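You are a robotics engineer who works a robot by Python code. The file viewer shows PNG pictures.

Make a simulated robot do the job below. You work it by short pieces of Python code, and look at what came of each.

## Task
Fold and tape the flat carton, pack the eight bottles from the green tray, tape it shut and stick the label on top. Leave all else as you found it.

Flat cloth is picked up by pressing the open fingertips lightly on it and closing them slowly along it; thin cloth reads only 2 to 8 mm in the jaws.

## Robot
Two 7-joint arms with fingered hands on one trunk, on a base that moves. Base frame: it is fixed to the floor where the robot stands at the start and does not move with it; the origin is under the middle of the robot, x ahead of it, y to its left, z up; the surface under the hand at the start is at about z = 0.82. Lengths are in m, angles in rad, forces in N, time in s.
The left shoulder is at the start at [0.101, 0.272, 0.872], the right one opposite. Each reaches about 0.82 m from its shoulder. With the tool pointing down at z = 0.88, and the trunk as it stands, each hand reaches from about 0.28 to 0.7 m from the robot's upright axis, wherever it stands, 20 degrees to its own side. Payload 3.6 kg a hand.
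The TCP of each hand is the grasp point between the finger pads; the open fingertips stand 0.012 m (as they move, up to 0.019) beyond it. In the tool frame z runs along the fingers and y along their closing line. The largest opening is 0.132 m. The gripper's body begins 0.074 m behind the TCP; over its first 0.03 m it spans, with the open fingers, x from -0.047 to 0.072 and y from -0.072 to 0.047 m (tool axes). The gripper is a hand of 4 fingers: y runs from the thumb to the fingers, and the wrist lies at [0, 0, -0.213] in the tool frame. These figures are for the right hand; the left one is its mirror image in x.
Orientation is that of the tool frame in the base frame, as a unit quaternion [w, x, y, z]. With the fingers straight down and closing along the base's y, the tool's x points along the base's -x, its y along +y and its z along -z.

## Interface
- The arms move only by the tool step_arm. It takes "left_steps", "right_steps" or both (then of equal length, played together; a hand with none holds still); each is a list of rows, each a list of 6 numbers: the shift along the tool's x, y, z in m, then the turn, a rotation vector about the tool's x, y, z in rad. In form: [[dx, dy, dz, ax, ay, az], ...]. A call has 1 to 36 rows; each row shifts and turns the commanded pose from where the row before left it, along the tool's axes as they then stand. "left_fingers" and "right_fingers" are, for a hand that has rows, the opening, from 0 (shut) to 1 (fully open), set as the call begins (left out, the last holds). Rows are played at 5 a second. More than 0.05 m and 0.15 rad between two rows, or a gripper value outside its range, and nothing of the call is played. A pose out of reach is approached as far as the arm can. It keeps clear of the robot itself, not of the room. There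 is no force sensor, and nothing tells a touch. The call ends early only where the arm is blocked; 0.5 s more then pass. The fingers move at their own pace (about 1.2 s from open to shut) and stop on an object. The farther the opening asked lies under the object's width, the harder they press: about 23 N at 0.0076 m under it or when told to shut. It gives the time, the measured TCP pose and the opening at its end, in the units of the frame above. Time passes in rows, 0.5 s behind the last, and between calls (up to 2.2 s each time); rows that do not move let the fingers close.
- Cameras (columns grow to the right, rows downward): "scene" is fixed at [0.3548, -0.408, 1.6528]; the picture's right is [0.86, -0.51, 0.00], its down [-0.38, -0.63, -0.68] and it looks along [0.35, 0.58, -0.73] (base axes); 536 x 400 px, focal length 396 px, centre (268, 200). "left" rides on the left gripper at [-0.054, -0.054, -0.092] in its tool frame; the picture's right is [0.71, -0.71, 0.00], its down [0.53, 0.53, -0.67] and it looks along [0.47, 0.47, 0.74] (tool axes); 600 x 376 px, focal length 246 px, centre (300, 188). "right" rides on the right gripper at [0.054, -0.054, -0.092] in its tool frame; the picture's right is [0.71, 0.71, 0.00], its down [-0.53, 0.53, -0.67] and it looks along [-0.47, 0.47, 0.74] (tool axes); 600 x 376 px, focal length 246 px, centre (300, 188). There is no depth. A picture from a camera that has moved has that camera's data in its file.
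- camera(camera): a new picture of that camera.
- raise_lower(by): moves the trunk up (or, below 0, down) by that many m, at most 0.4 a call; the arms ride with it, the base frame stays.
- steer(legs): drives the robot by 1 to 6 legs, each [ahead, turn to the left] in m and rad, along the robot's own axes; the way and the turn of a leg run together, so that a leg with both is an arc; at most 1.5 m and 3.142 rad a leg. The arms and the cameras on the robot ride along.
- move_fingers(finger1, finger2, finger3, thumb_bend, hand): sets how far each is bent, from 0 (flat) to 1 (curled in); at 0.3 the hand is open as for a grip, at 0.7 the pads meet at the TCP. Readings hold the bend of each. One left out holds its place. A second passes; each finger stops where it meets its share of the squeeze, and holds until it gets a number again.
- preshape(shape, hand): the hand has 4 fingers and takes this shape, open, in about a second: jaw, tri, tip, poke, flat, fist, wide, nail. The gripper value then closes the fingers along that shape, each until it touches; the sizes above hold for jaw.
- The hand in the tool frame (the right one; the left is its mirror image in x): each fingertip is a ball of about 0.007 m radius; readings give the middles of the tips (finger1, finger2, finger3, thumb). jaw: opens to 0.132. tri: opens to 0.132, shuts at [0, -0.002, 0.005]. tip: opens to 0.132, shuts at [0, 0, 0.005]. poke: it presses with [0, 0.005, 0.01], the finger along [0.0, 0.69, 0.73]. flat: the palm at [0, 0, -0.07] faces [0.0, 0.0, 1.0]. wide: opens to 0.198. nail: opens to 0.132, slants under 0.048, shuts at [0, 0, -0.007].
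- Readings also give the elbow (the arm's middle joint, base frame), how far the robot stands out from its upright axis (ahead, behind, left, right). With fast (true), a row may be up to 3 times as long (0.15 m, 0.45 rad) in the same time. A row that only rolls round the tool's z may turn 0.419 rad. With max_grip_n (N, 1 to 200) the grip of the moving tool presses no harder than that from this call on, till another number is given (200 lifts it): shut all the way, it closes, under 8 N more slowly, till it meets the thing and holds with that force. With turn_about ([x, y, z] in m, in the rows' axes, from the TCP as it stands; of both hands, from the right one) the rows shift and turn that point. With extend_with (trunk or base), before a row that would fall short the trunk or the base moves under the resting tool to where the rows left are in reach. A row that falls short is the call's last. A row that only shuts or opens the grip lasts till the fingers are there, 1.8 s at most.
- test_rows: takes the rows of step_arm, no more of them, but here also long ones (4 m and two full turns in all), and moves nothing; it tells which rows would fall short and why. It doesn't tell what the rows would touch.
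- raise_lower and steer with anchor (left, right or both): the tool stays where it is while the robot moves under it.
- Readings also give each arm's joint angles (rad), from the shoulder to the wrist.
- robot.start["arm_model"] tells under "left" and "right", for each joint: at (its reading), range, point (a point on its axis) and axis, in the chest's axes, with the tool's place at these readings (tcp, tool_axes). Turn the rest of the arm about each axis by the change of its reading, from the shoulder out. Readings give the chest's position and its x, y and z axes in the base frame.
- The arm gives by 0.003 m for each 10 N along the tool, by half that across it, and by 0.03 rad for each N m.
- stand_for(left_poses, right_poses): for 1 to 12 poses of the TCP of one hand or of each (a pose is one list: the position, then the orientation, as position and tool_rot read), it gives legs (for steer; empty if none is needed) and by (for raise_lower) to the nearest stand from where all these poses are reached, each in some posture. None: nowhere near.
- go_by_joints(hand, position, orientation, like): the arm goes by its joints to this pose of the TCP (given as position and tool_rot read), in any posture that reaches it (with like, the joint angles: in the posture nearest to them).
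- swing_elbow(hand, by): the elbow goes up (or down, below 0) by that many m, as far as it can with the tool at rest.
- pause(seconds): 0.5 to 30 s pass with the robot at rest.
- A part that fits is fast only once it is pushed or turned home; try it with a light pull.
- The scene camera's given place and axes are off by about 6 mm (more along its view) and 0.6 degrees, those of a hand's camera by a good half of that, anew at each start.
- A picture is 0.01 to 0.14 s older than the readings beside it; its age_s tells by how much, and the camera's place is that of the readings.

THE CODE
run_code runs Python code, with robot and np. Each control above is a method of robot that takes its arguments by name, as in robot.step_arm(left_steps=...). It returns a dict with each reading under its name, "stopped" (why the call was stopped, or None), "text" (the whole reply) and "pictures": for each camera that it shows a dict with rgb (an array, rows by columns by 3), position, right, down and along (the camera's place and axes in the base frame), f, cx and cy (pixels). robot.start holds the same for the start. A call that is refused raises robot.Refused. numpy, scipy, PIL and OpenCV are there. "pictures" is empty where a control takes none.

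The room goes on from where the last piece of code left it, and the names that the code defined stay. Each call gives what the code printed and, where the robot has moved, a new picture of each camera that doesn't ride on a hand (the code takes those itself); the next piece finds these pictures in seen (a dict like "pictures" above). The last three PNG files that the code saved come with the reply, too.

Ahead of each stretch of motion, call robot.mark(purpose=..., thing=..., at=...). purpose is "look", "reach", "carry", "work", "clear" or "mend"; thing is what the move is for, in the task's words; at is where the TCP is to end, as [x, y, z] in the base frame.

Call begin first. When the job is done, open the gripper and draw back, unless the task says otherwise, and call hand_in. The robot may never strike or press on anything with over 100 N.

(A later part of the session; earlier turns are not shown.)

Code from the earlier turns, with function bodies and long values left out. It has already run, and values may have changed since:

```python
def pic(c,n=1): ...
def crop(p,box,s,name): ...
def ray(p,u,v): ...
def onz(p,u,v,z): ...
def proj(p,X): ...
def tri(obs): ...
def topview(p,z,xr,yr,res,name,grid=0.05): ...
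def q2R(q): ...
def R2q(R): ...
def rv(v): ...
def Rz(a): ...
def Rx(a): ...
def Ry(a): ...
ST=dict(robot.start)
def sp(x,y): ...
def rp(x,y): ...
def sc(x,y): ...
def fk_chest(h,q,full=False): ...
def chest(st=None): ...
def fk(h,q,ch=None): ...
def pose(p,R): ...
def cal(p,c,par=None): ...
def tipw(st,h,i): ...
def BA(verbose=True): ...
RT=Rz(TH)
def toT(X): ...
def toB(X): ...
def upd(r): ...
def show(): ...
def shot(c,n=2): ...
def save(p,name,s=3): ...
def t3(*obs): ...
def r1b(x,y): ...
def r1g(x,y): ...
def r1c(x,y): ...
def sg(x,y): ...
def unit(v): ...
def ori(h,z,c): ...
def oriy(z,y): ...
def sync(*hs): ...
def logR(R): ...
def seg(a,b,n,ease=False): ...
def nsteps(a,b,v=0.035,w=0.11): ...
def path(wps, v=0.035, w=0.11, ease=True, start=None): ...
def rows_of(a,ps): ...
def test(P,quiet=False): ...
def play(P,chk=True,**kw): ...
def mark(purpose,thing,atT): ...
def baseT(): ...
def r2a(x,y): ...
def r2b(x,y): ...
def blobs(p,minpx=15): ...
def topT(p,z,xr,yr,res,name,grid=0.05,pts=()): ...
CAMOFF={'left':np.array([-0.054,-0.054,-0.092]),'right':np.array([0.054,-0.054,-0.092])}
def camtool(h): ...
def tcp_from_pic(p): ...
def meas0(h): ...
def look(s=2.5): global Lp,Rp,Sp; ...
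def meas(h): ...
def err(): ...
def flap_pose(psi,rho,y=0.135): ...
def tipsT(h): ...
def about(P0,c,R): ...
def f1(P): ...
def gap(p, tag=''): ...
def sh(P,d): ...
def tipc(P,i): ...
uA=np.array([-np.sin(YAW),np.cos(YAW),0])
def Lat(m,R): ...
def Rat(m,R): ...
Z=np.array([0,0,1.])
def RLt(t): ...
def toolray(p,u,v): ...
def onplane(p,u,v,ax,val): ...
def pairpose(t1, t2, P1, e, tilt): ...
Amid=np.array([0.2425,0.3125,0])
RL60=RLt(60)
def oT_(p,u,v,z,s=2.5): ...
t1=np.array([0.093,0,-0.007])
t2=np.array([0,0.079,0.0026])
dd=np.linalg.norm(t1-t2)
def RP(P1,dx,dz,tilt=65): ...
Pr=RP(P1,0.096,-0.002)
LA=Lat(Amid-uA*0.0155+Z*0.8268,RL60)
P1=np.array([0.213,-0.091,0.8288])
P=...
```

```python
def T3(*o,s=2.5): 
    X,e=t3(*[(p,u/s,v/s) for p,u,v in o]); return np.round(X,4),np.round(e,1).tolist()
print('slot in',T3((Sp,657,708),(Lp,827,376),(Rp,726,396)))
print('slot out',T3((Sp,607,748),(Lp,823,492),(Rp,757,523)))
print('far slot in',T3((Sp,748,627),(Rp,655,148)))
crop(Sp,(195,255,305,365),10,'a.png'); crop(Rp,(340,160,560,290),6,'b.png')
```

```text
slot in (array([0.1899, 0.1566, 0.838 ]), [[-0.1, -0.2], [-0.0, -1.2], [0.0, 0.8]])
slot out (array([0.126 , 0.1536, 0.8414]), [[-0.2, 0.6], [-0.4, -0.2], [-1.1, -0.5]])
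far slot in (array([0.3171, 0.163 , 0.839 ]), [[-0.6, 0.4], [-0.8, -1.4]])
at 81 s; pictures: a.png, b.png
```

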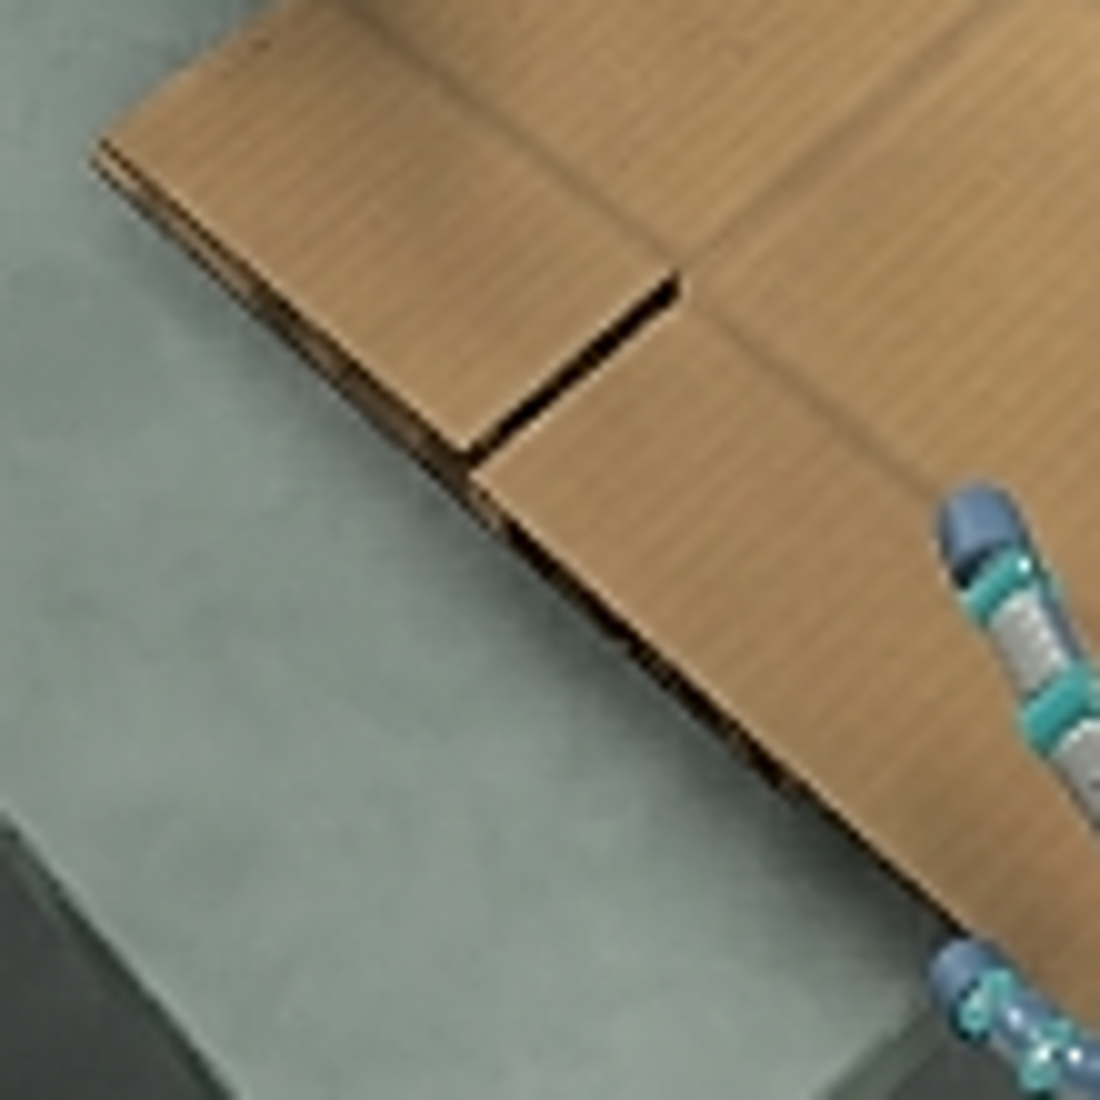

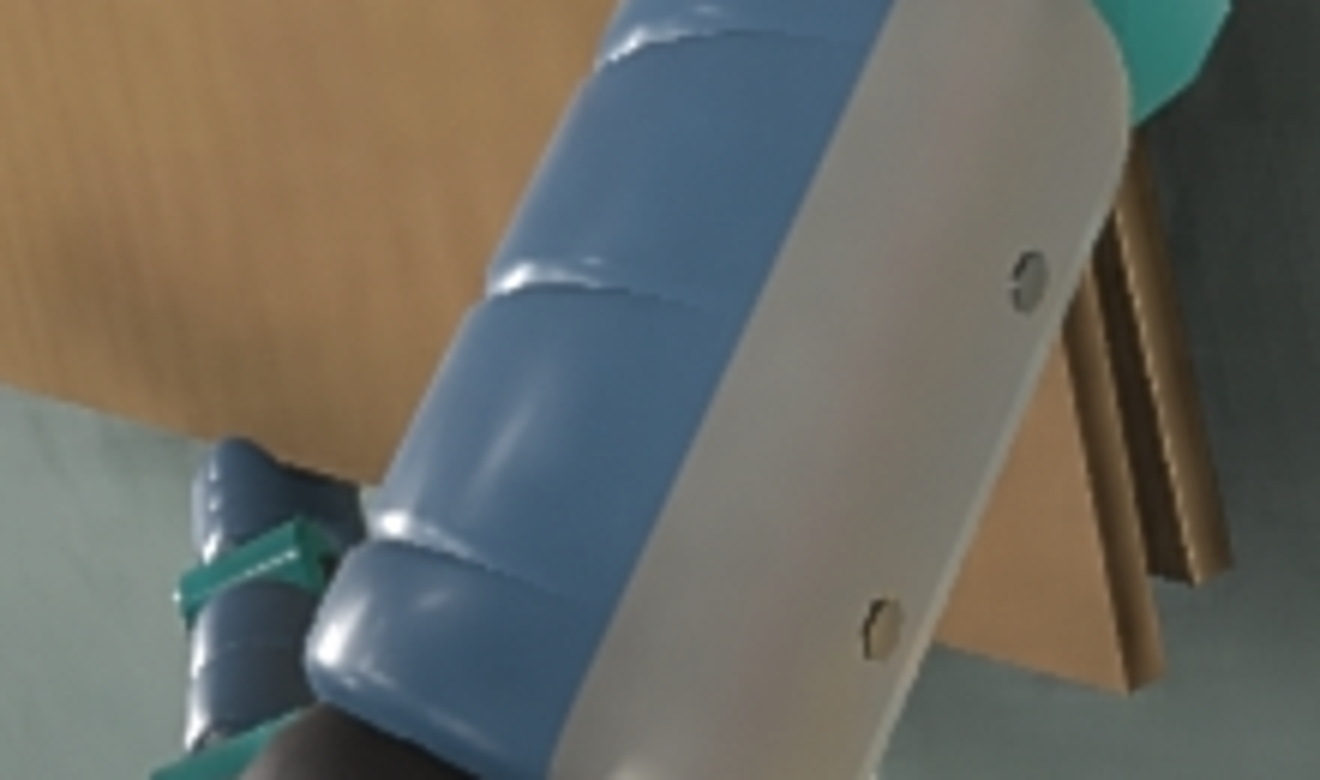

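```python
P=path({'right':[RP(P1+Z*0.018+uA*0.001,0.089,0.008),RP(P1+Z*0.028+uA*0.003,0.089,0.010)]},v=[0.0015,0.002],w=0.03,ease=False)
play(P); err(); print(ST['right_fingertips'])
print(np.round(tipsT('left')[:2],4)); print(np.round(tipsT('right')[:2],4))
look()
```

```text
left pos [0.2448 0.2779 0.8749] err mm [1.  2.3 1.1] rot err [0.015 0.003 0.002] w 0.1318 bend [0.3, 0.3, 0.3, 0.3] q [ 1.46  0.87 -1.68  1.77 -1.15  0.11  0.28] elb z 1.112
right pos [ 0.1823 -0.0274  0.9155] err mm [-0.2 -4.4 -0.9] rot err [-0.013  0.001 -0.01 ] w 0.104 bend [0.09, 0.25, 0.3, 0.18] q [ 1.42  1.42 -1.82  1.63  0.16  0.68 -1.11] elb z 1.1589
[[0.0931, -0.0006, -0.007], [0.0009, 0.0779, 0.0031], [-0.0724, 0.0003, 0.0057], [0.0002, -0.0729, 0.0046]]
[[0.2946 0.3024 0.8289]
 [0.1928 0.2976 0.828 ]]
[[ 0.2123 -0.0936  0.857 ]
 [ 0.1251 -0.0095  0.8656]]
at 83 s; pictures: scene, a.png, b.png, c.png
```

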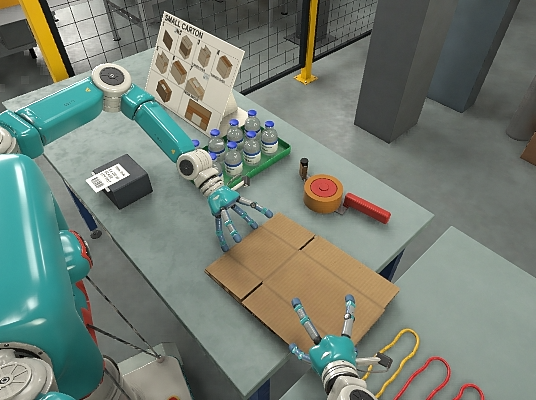

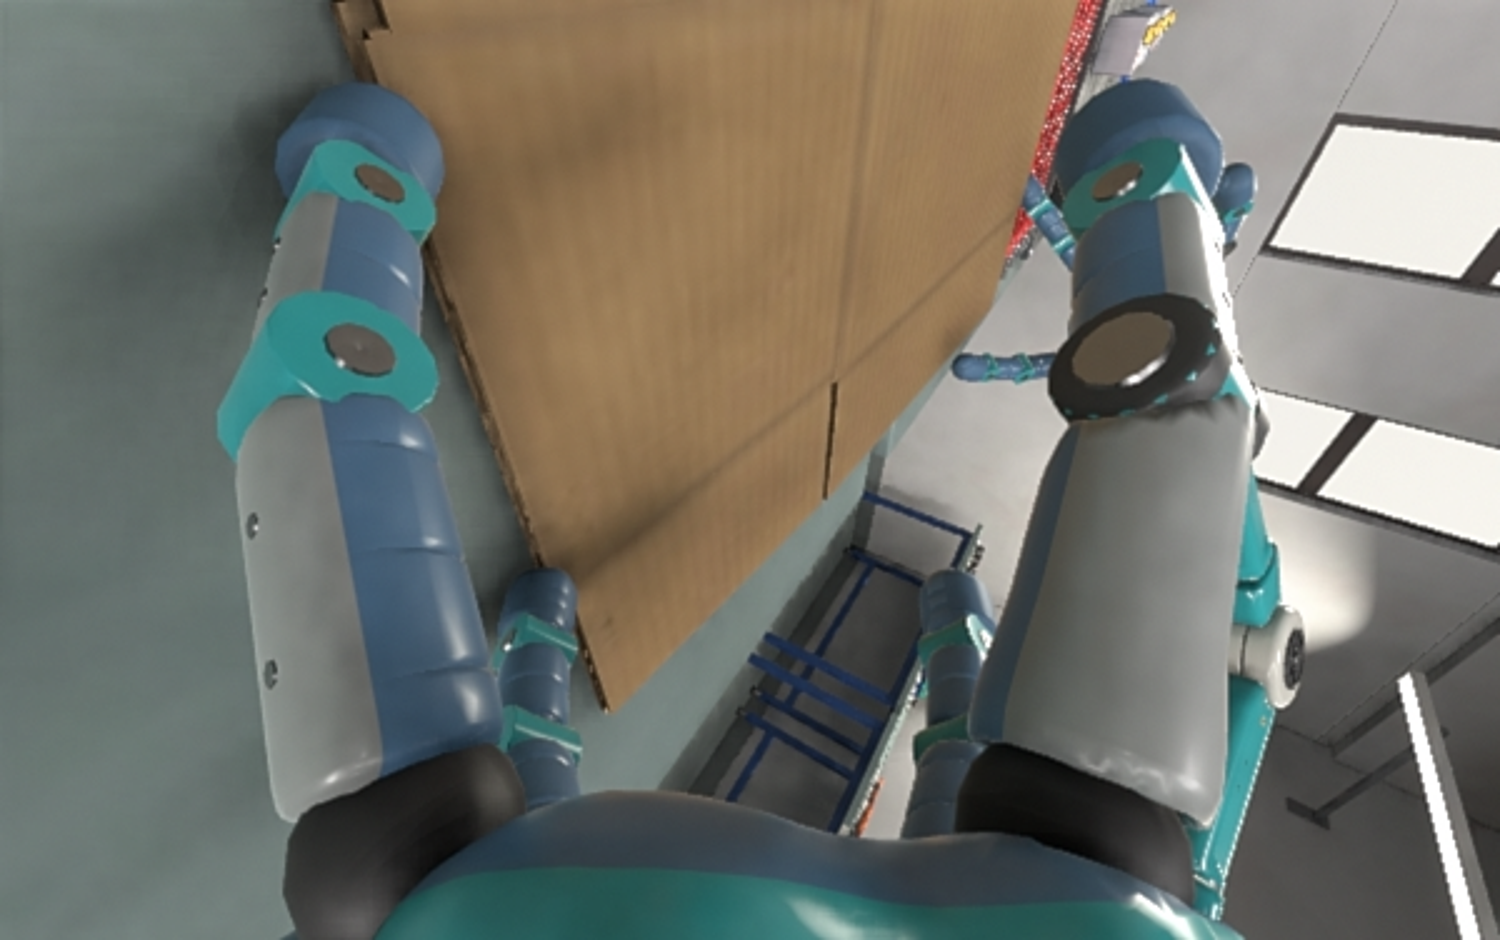

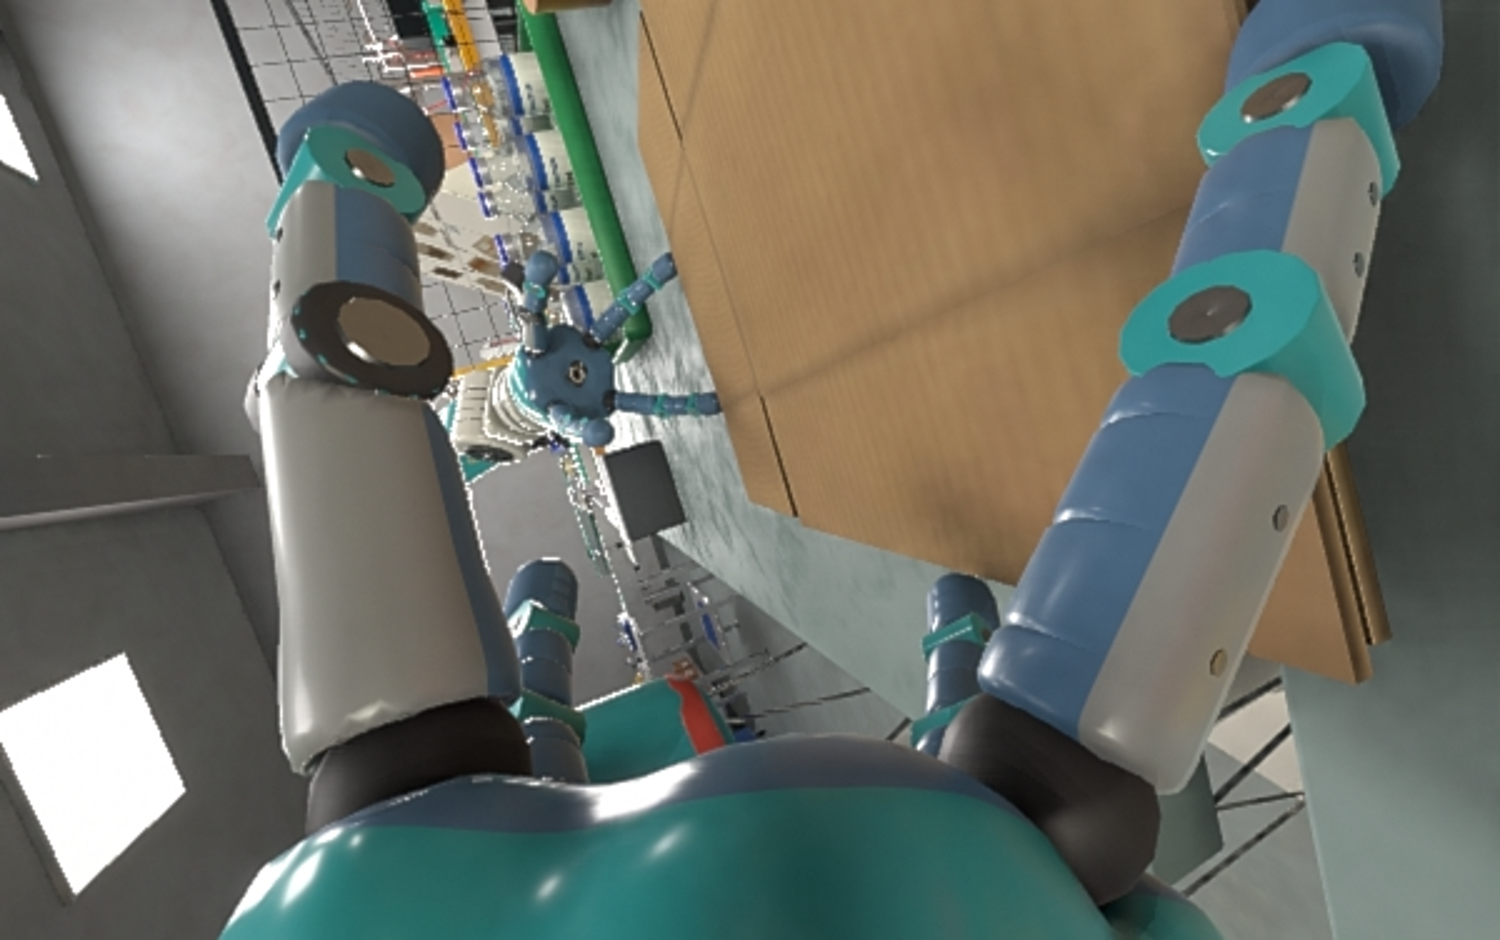

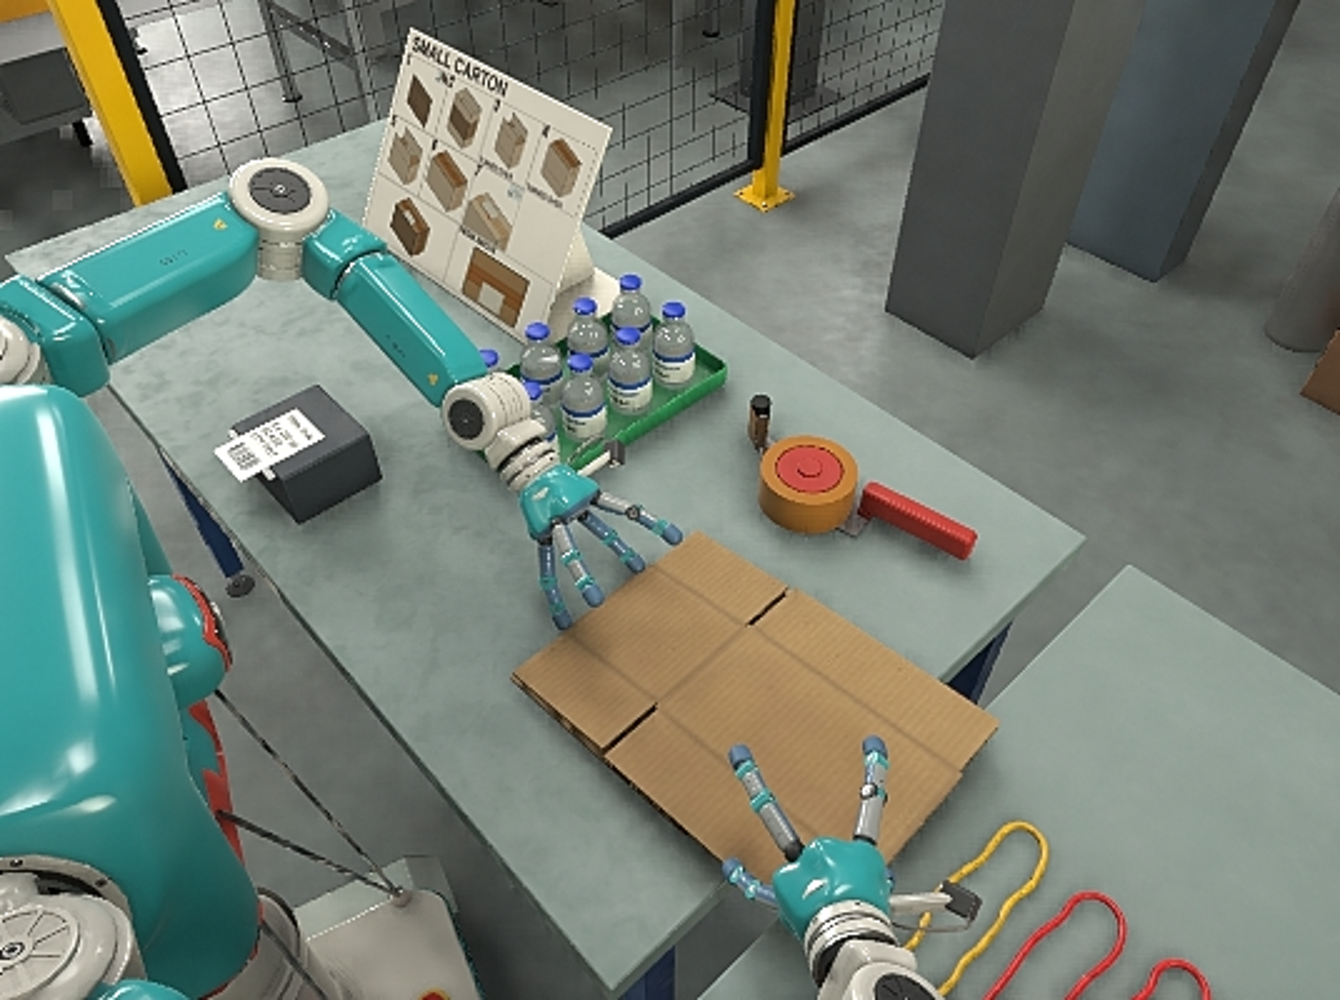

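```python
Pc=P1+Z*0.05+uA*0.0065
def RPs(a,b,n):
    return [RP(*[np.asarray(x)+(np.asarray(y)-np.asarray(x))*s for x,y in zip(a,b)]) for s in np.linspace(0,1,n+1)[1:]]
s0=(P1+Z*0.028+uA*0.003,0.089,0.010,65); s1=(P1+Z*0.031+uA*0.0032,0.099,0.006,68); s2=(Pc,0.099,-0.014,88)
P={'right':RPs(s0,s1,3)+RPs(s1,s2,8)}
test(P); q=P['right'][-1]; print(q[0],q[1][:,2],'wrist',q[0]-0.213*q[1][:,2],'cam',q[0]+q[1]@CAMOFF['right'])
print([ (j['range']) for j in robot.start['arm_model']['right']['joints']] if 'joints' in robot.start['arm_model']['right'] else robot.start['arm_model']['right'])
```

```text
11 rows; every row is in reach
right fingertips at the last pose, as now bent (base frame): [[0.678, -0.211, 0.879], [0.568, -0.162, 0.866], [0.554, -0.15, 0.971], [0.65, -0.183, 0.991]]
[ 0.1514 -0.0366  0.9304] [ 0.5183  0.8541 -0.0435] wrist [ 0.041  -0.2185  0.9397] cam [ 0.1681 -0.1535  0.949 ]
{'at': [2.54486, 0.92415, -1.39836, 1.27636, 2.22756, -2.01114, -0.514], 'range': [[-1.15192, 2.96706], [-0.40143, 2.56563], [-2.56563, 2.56563], [0.03491, 2.51327], [-2.86234, 2.86234], [-2.00713, 2.00713], [-3.00197, 3.00197]], 'point': [[0.0186, -0.2146, 0.0012], [0.0299, -0.2718, 0.0363], [0.0725, -0.3055, 0.1126], [0.1771, -0.3569, 0.2995], [0.2164, -0.3022, 0.3688], [0.2763, -0.1478, 0.4734], [0.2918, -0.1478, 0.4206]], 'axis': [[-0.0003, -0.9553, 0.2955], [0.8278, -0.1661, -0.5359], [0.455, -0.36, 0.8145], [-0.8718, 0.0061, 0.4898], [0.3055, 0.7884, 0.534], [0.8355, -0.4909, 0.2467], [0.2828, -0.0007, -0.9592]], 'slides': [False, False, False, False, False, False, False], 'tcp': [0.3365, -0.1479, 0.2692], 'tool_axes': [[-0.9592, -0.0008, -0.2828], [-0.0006, 1.0, -0.0009], [0.2828, -0.0007, -0.9592]]}
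at 83 s; pictures: scene
```

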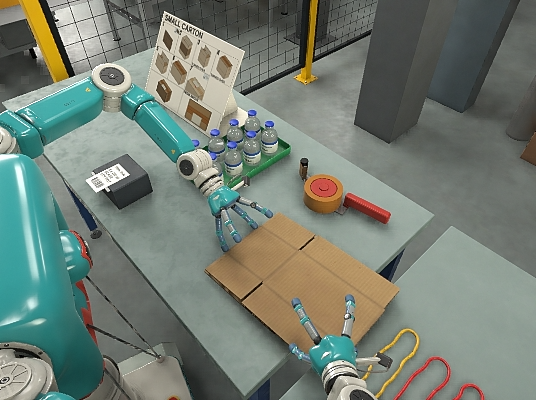

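```python
mark('mend','flat carton',q[0])
play(P); err(); print(ST['right_fingertips'])
print(np.round(tipsT('left')[:2],4)); print(np.round(tipsT('right')[:2],4))
look()
```

```text
left pos [0.2447 0.278  0.875 ] err mm [0.9 2.3 1.2] rot err [0.015 0.004 0.002] w 0.1316 bend [0.3, 0.3, 0.3, 0.3] q [ 1.47  0.88 -1.69  1.78 -1.15  0.11  0.28] elb z 1.112
right pos [ 0.1521 -0.0403  0.9302] err mm [ 0.7 -3.7 -0.2] rot err [-0.015 -0.001 -0.023] w 0.1036 bend [0.1, 0.25, 0.3, 0.19] q [ 1.12  1.42 -1.61  1.52  0.45  1.04 -1.68] elb z 1.107
[[0.0931, -0.0006, -0.007], [0.0009, 0.0779, 0.0031], [-0.0724, 0.0003, 0.0057], [0.0009, -0.0723, 0.0053]]
[[0.2955 0.3026 0.8287]
 [0.192  0.2968 0.8282]]
[[ 0.2126 -0.0906  0.8799]
 [ 0.1163 -0.0181  0.8646]]
at 86 s; pictures: scene, a.png, b.png, c.png
```

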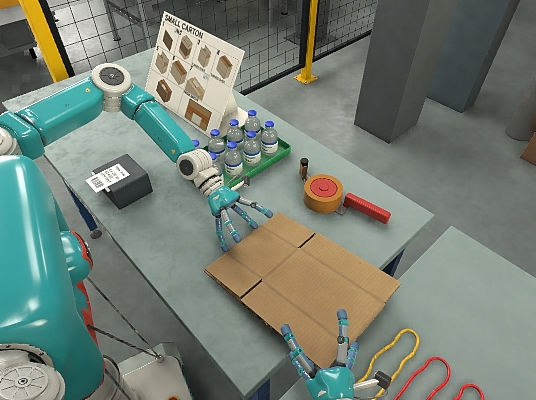

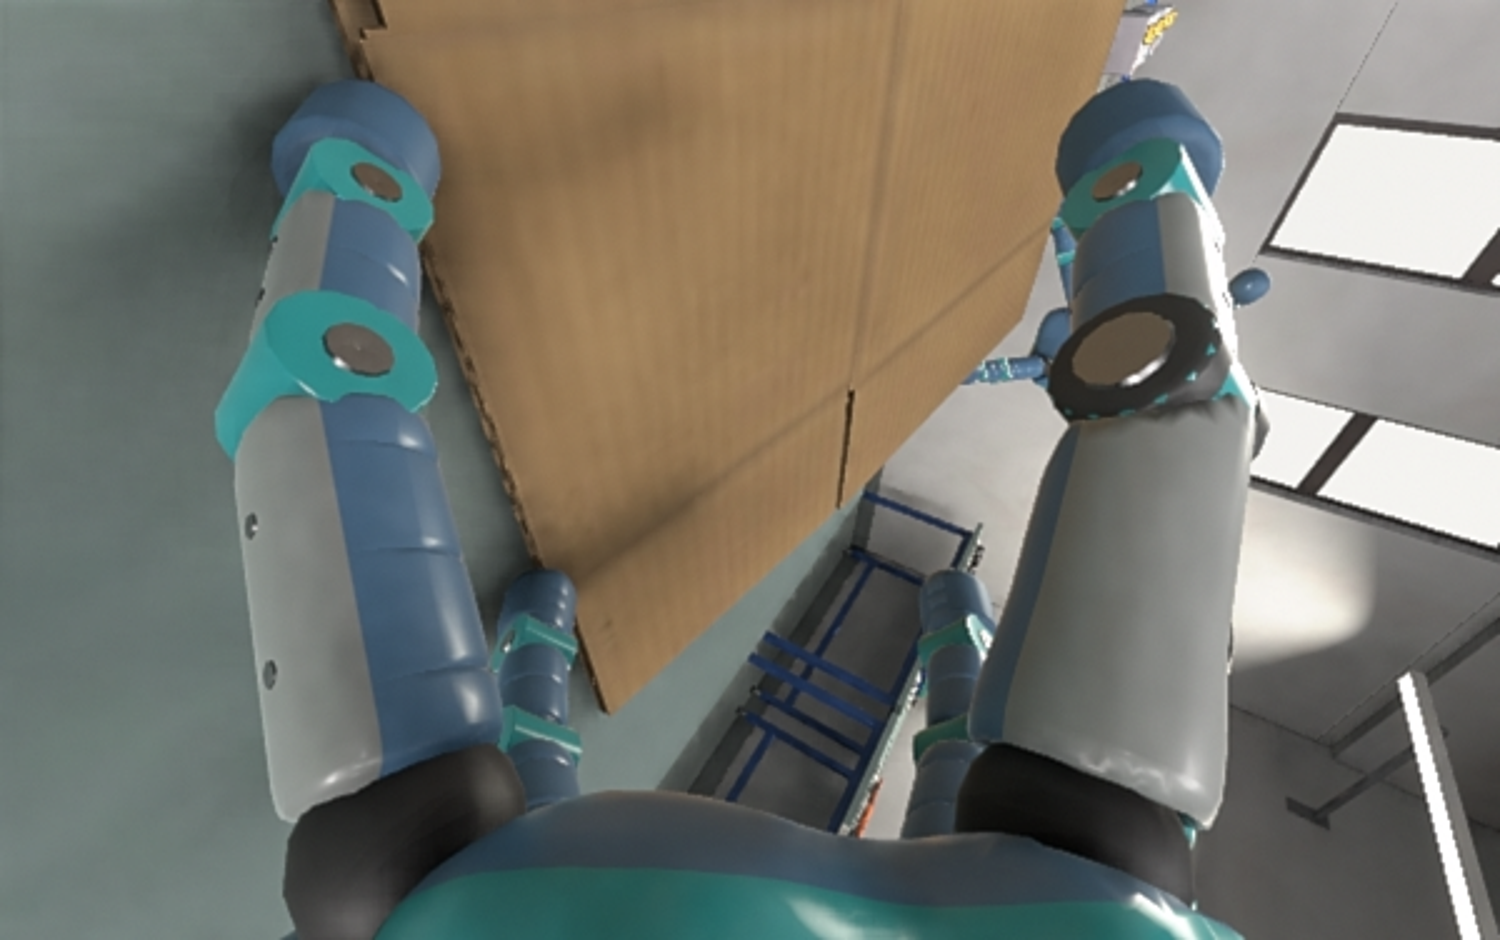

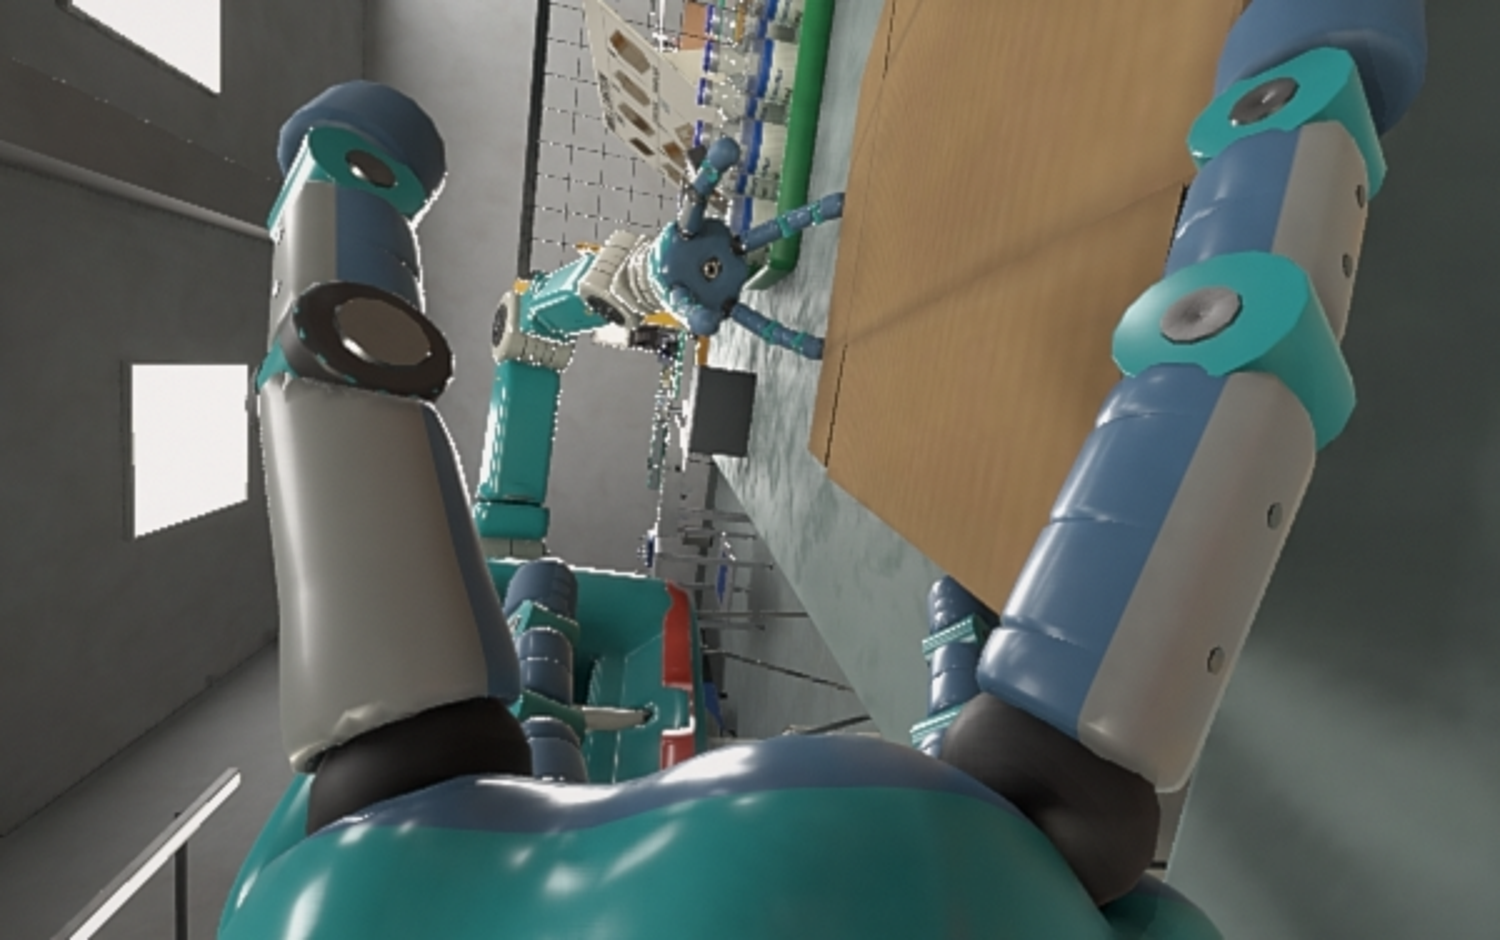

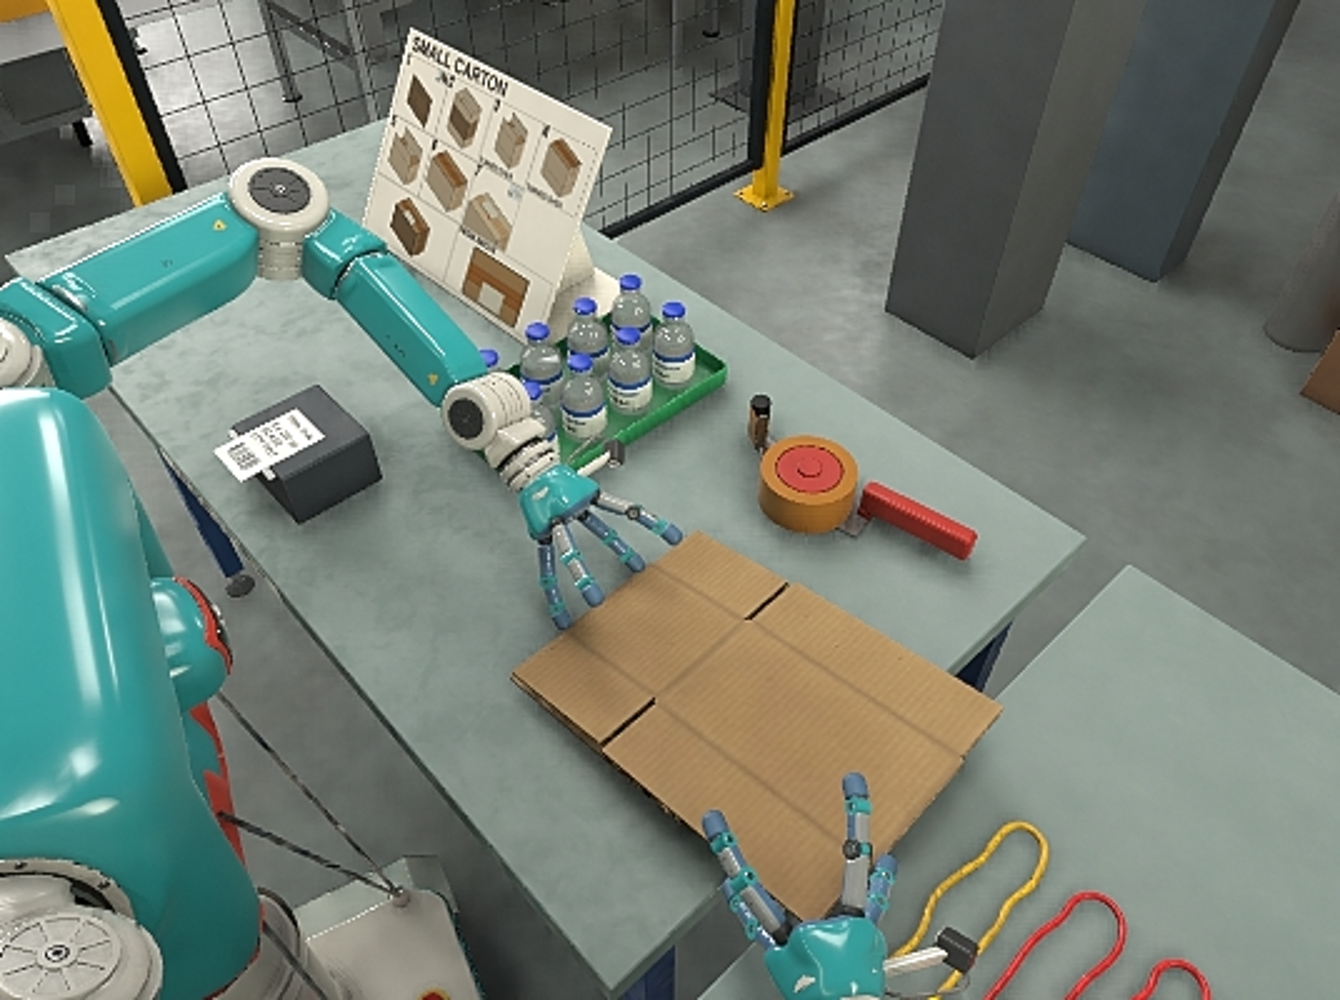

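```python
Bc=T3((Sp,606,749),(Lp,843,505),(Rp,829,478)); Cc=T3((Sp,803,919),(Lp,1022,318)); print(Bc,Cc)
print('slot in',T3((Sp,654,700),(Lp,851,391),(Rp,845,345)))
print('Cnotch',T3((Lp,1050,218),(Rp,1184,186)))
def rayT(p,u,v,s=2.5):
    o,d=ray(p,u/s,v/s); return toT(o),RT.T@d
def plane(p,a,b,s=2.5):
    o,d1=rayT(p,*a,s); _,d2=rayT(p,*b,s); n=unit(np.cross(d1,d2)); return n,n@o
pl=[plane(Lp,(843,505),(1022,318)),plane(Rp,(829,478),(995,612)),plane(Sp,(606,749),(803,919))]
for y in (-0.018,0.05):
    A_=np.array([p[0][[0,2]] for p in pl]); b_=np.array([p[1]-p[0][1]*y for p in pl]); x=np.linalg.lstsq(A_,b_,rcond=None)[0]; print(y,x,A_@x-b_,[np.round(p[0],2) for p in pl])
crop(Lp,(370,90,450,170),10,'a.png'); crop(Rp,(340,190,440,290),8,'b.png'); crop(Sp,(250,300,370,400),8,'c.png')
```

```text
(array([0.1199, 0.1488, 0.8525]), [[-0.7, 0.8], [0.6, 0.1], [0.0, -1.7]]) (array([ 0.1324, -0.0762,  0.8828]), [[1.1, -0.5], [-0.8, 1.2]])
slot in (array([0.1875, 0.1586, 0.8514]), [[-0.3, 0.1], [0.6, 0.3], [0.6, -0.5]])
Cnotch (array([ 0.1994, -0.0778,  0.8805]), [[-0.3, 0.6], [0.9, -2.9]])
-0.018 [0.1274 0.8748] [ 0.0011 -0.0013  0.0008] [array([-0.42,  0.1 ,  0.9 ]), array([-0.86,  0.03,  0.52]), array([-0.94, -0.08, -0.34])]
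0.05 [0.1247 0.8663] [ 0.0012 -0.0015  0.0009] [array([-0.42,  0.1 ,  0.9 ]), array([-0.86,  0.03,  0.52]), array([-0.94, -0.08, -0.34])]
at 86 s; pictures: a.png, b.png, c.png
```

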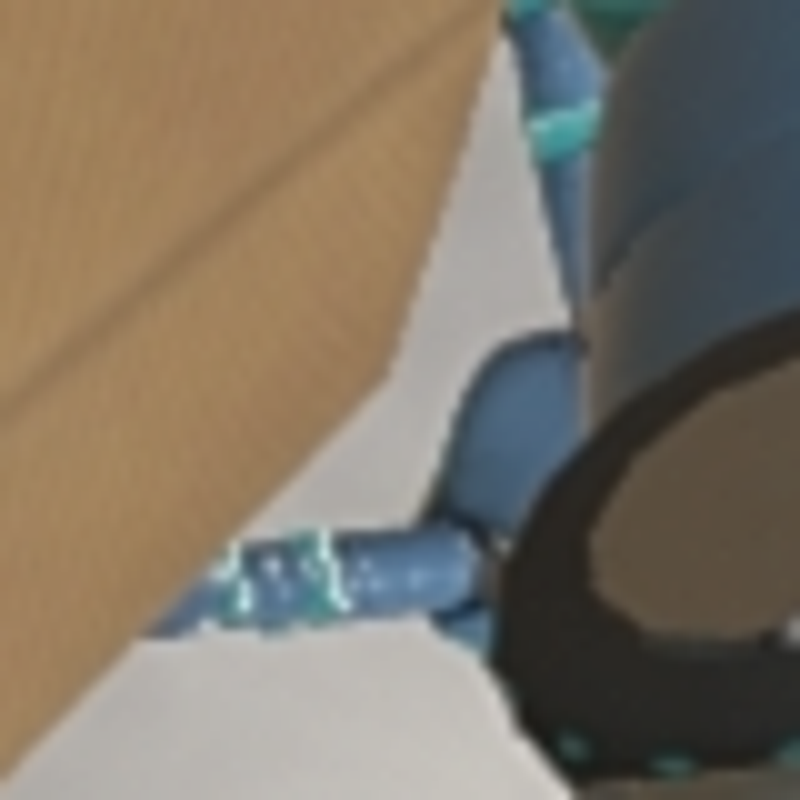

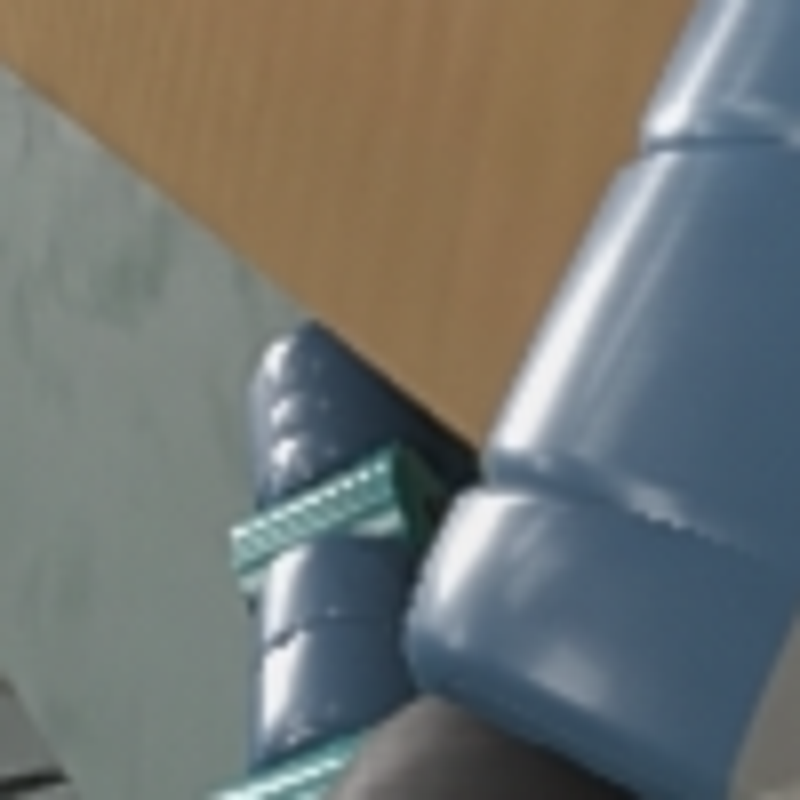

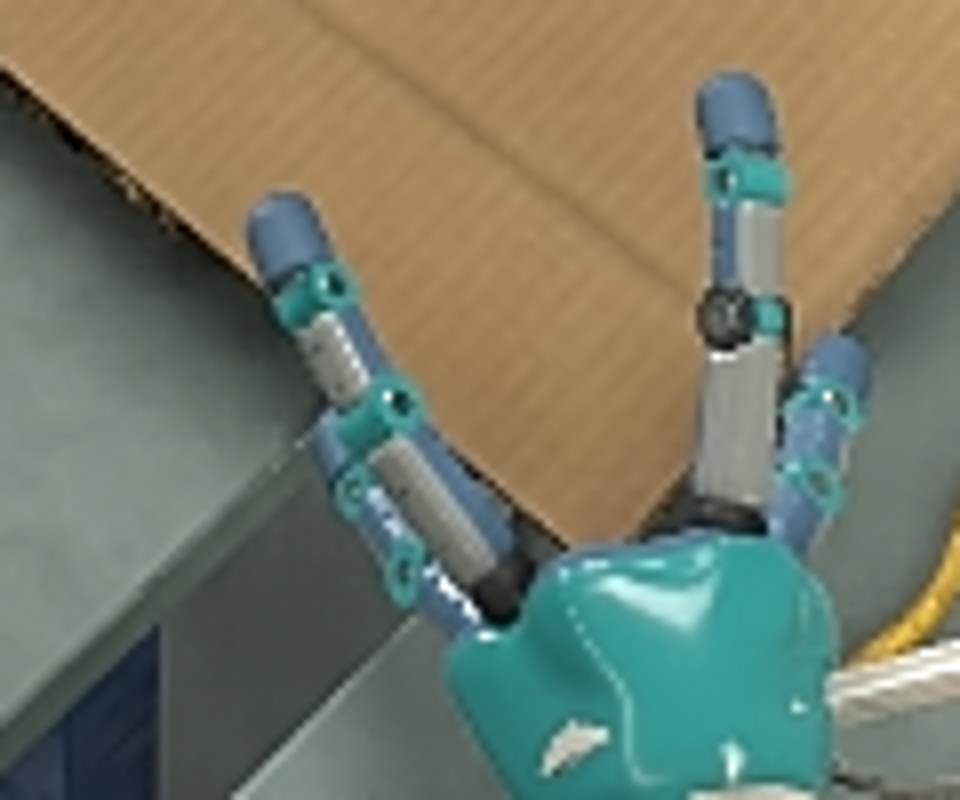

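```python
s3=(Pc,0.0925,-0.0155,88); s4=(Pc+uA*0.001,0.0915,-0.0055,88)
P={'right':RPs(s2,s3,3)+RPs(s3,s4,5)}
mark('work','flat carton',P['right'][-1][0])
play(P); err(); print(ST['right_fingertips'])
print(np.round(tipsT('left')[:2],4)); print(np.round(tipsT('right')[:2],4))
look()
```

```text
left pos [0.2447 0.2781 0.875 ] err mm [0.9 2.5 1.2] rot err [0.015 0.004 0.002] w 0.1319 bend [0.3, 0.3, 0.3, 0.3] q [ 1.47  0.88 -1.68  1.78 -1.15  0.11  0.28] elb z 1.112
right pos [ 0.1589 -0.0347  0.9341] err mm [-0.7 -2.8 -1.6] rot err [-0.014  0.    -0.009] w 0.1074 bend [0.0, 0.26, 0.3, 0.18] q [ 1.1   1.45 -1.59  1.62  0.54  0.92 -1.67] elb z 1.1112
[[0.0967, -0.0004, -0.01], [0.0002, 0.077, 0.0033], [-0.0724, 0.0003, 0.0057], [0.0, -0.0731, 0.0049]]
[[0.2954 0.3027 0.8287]
 [0.1919 0.297  0.8282]]
[[ 0.212  -0.0919  0.8761]
 [ 0.1221 -0.0059  0.8727]]
at 88 s; pictures: scene, a.png, b.png, c.png
```

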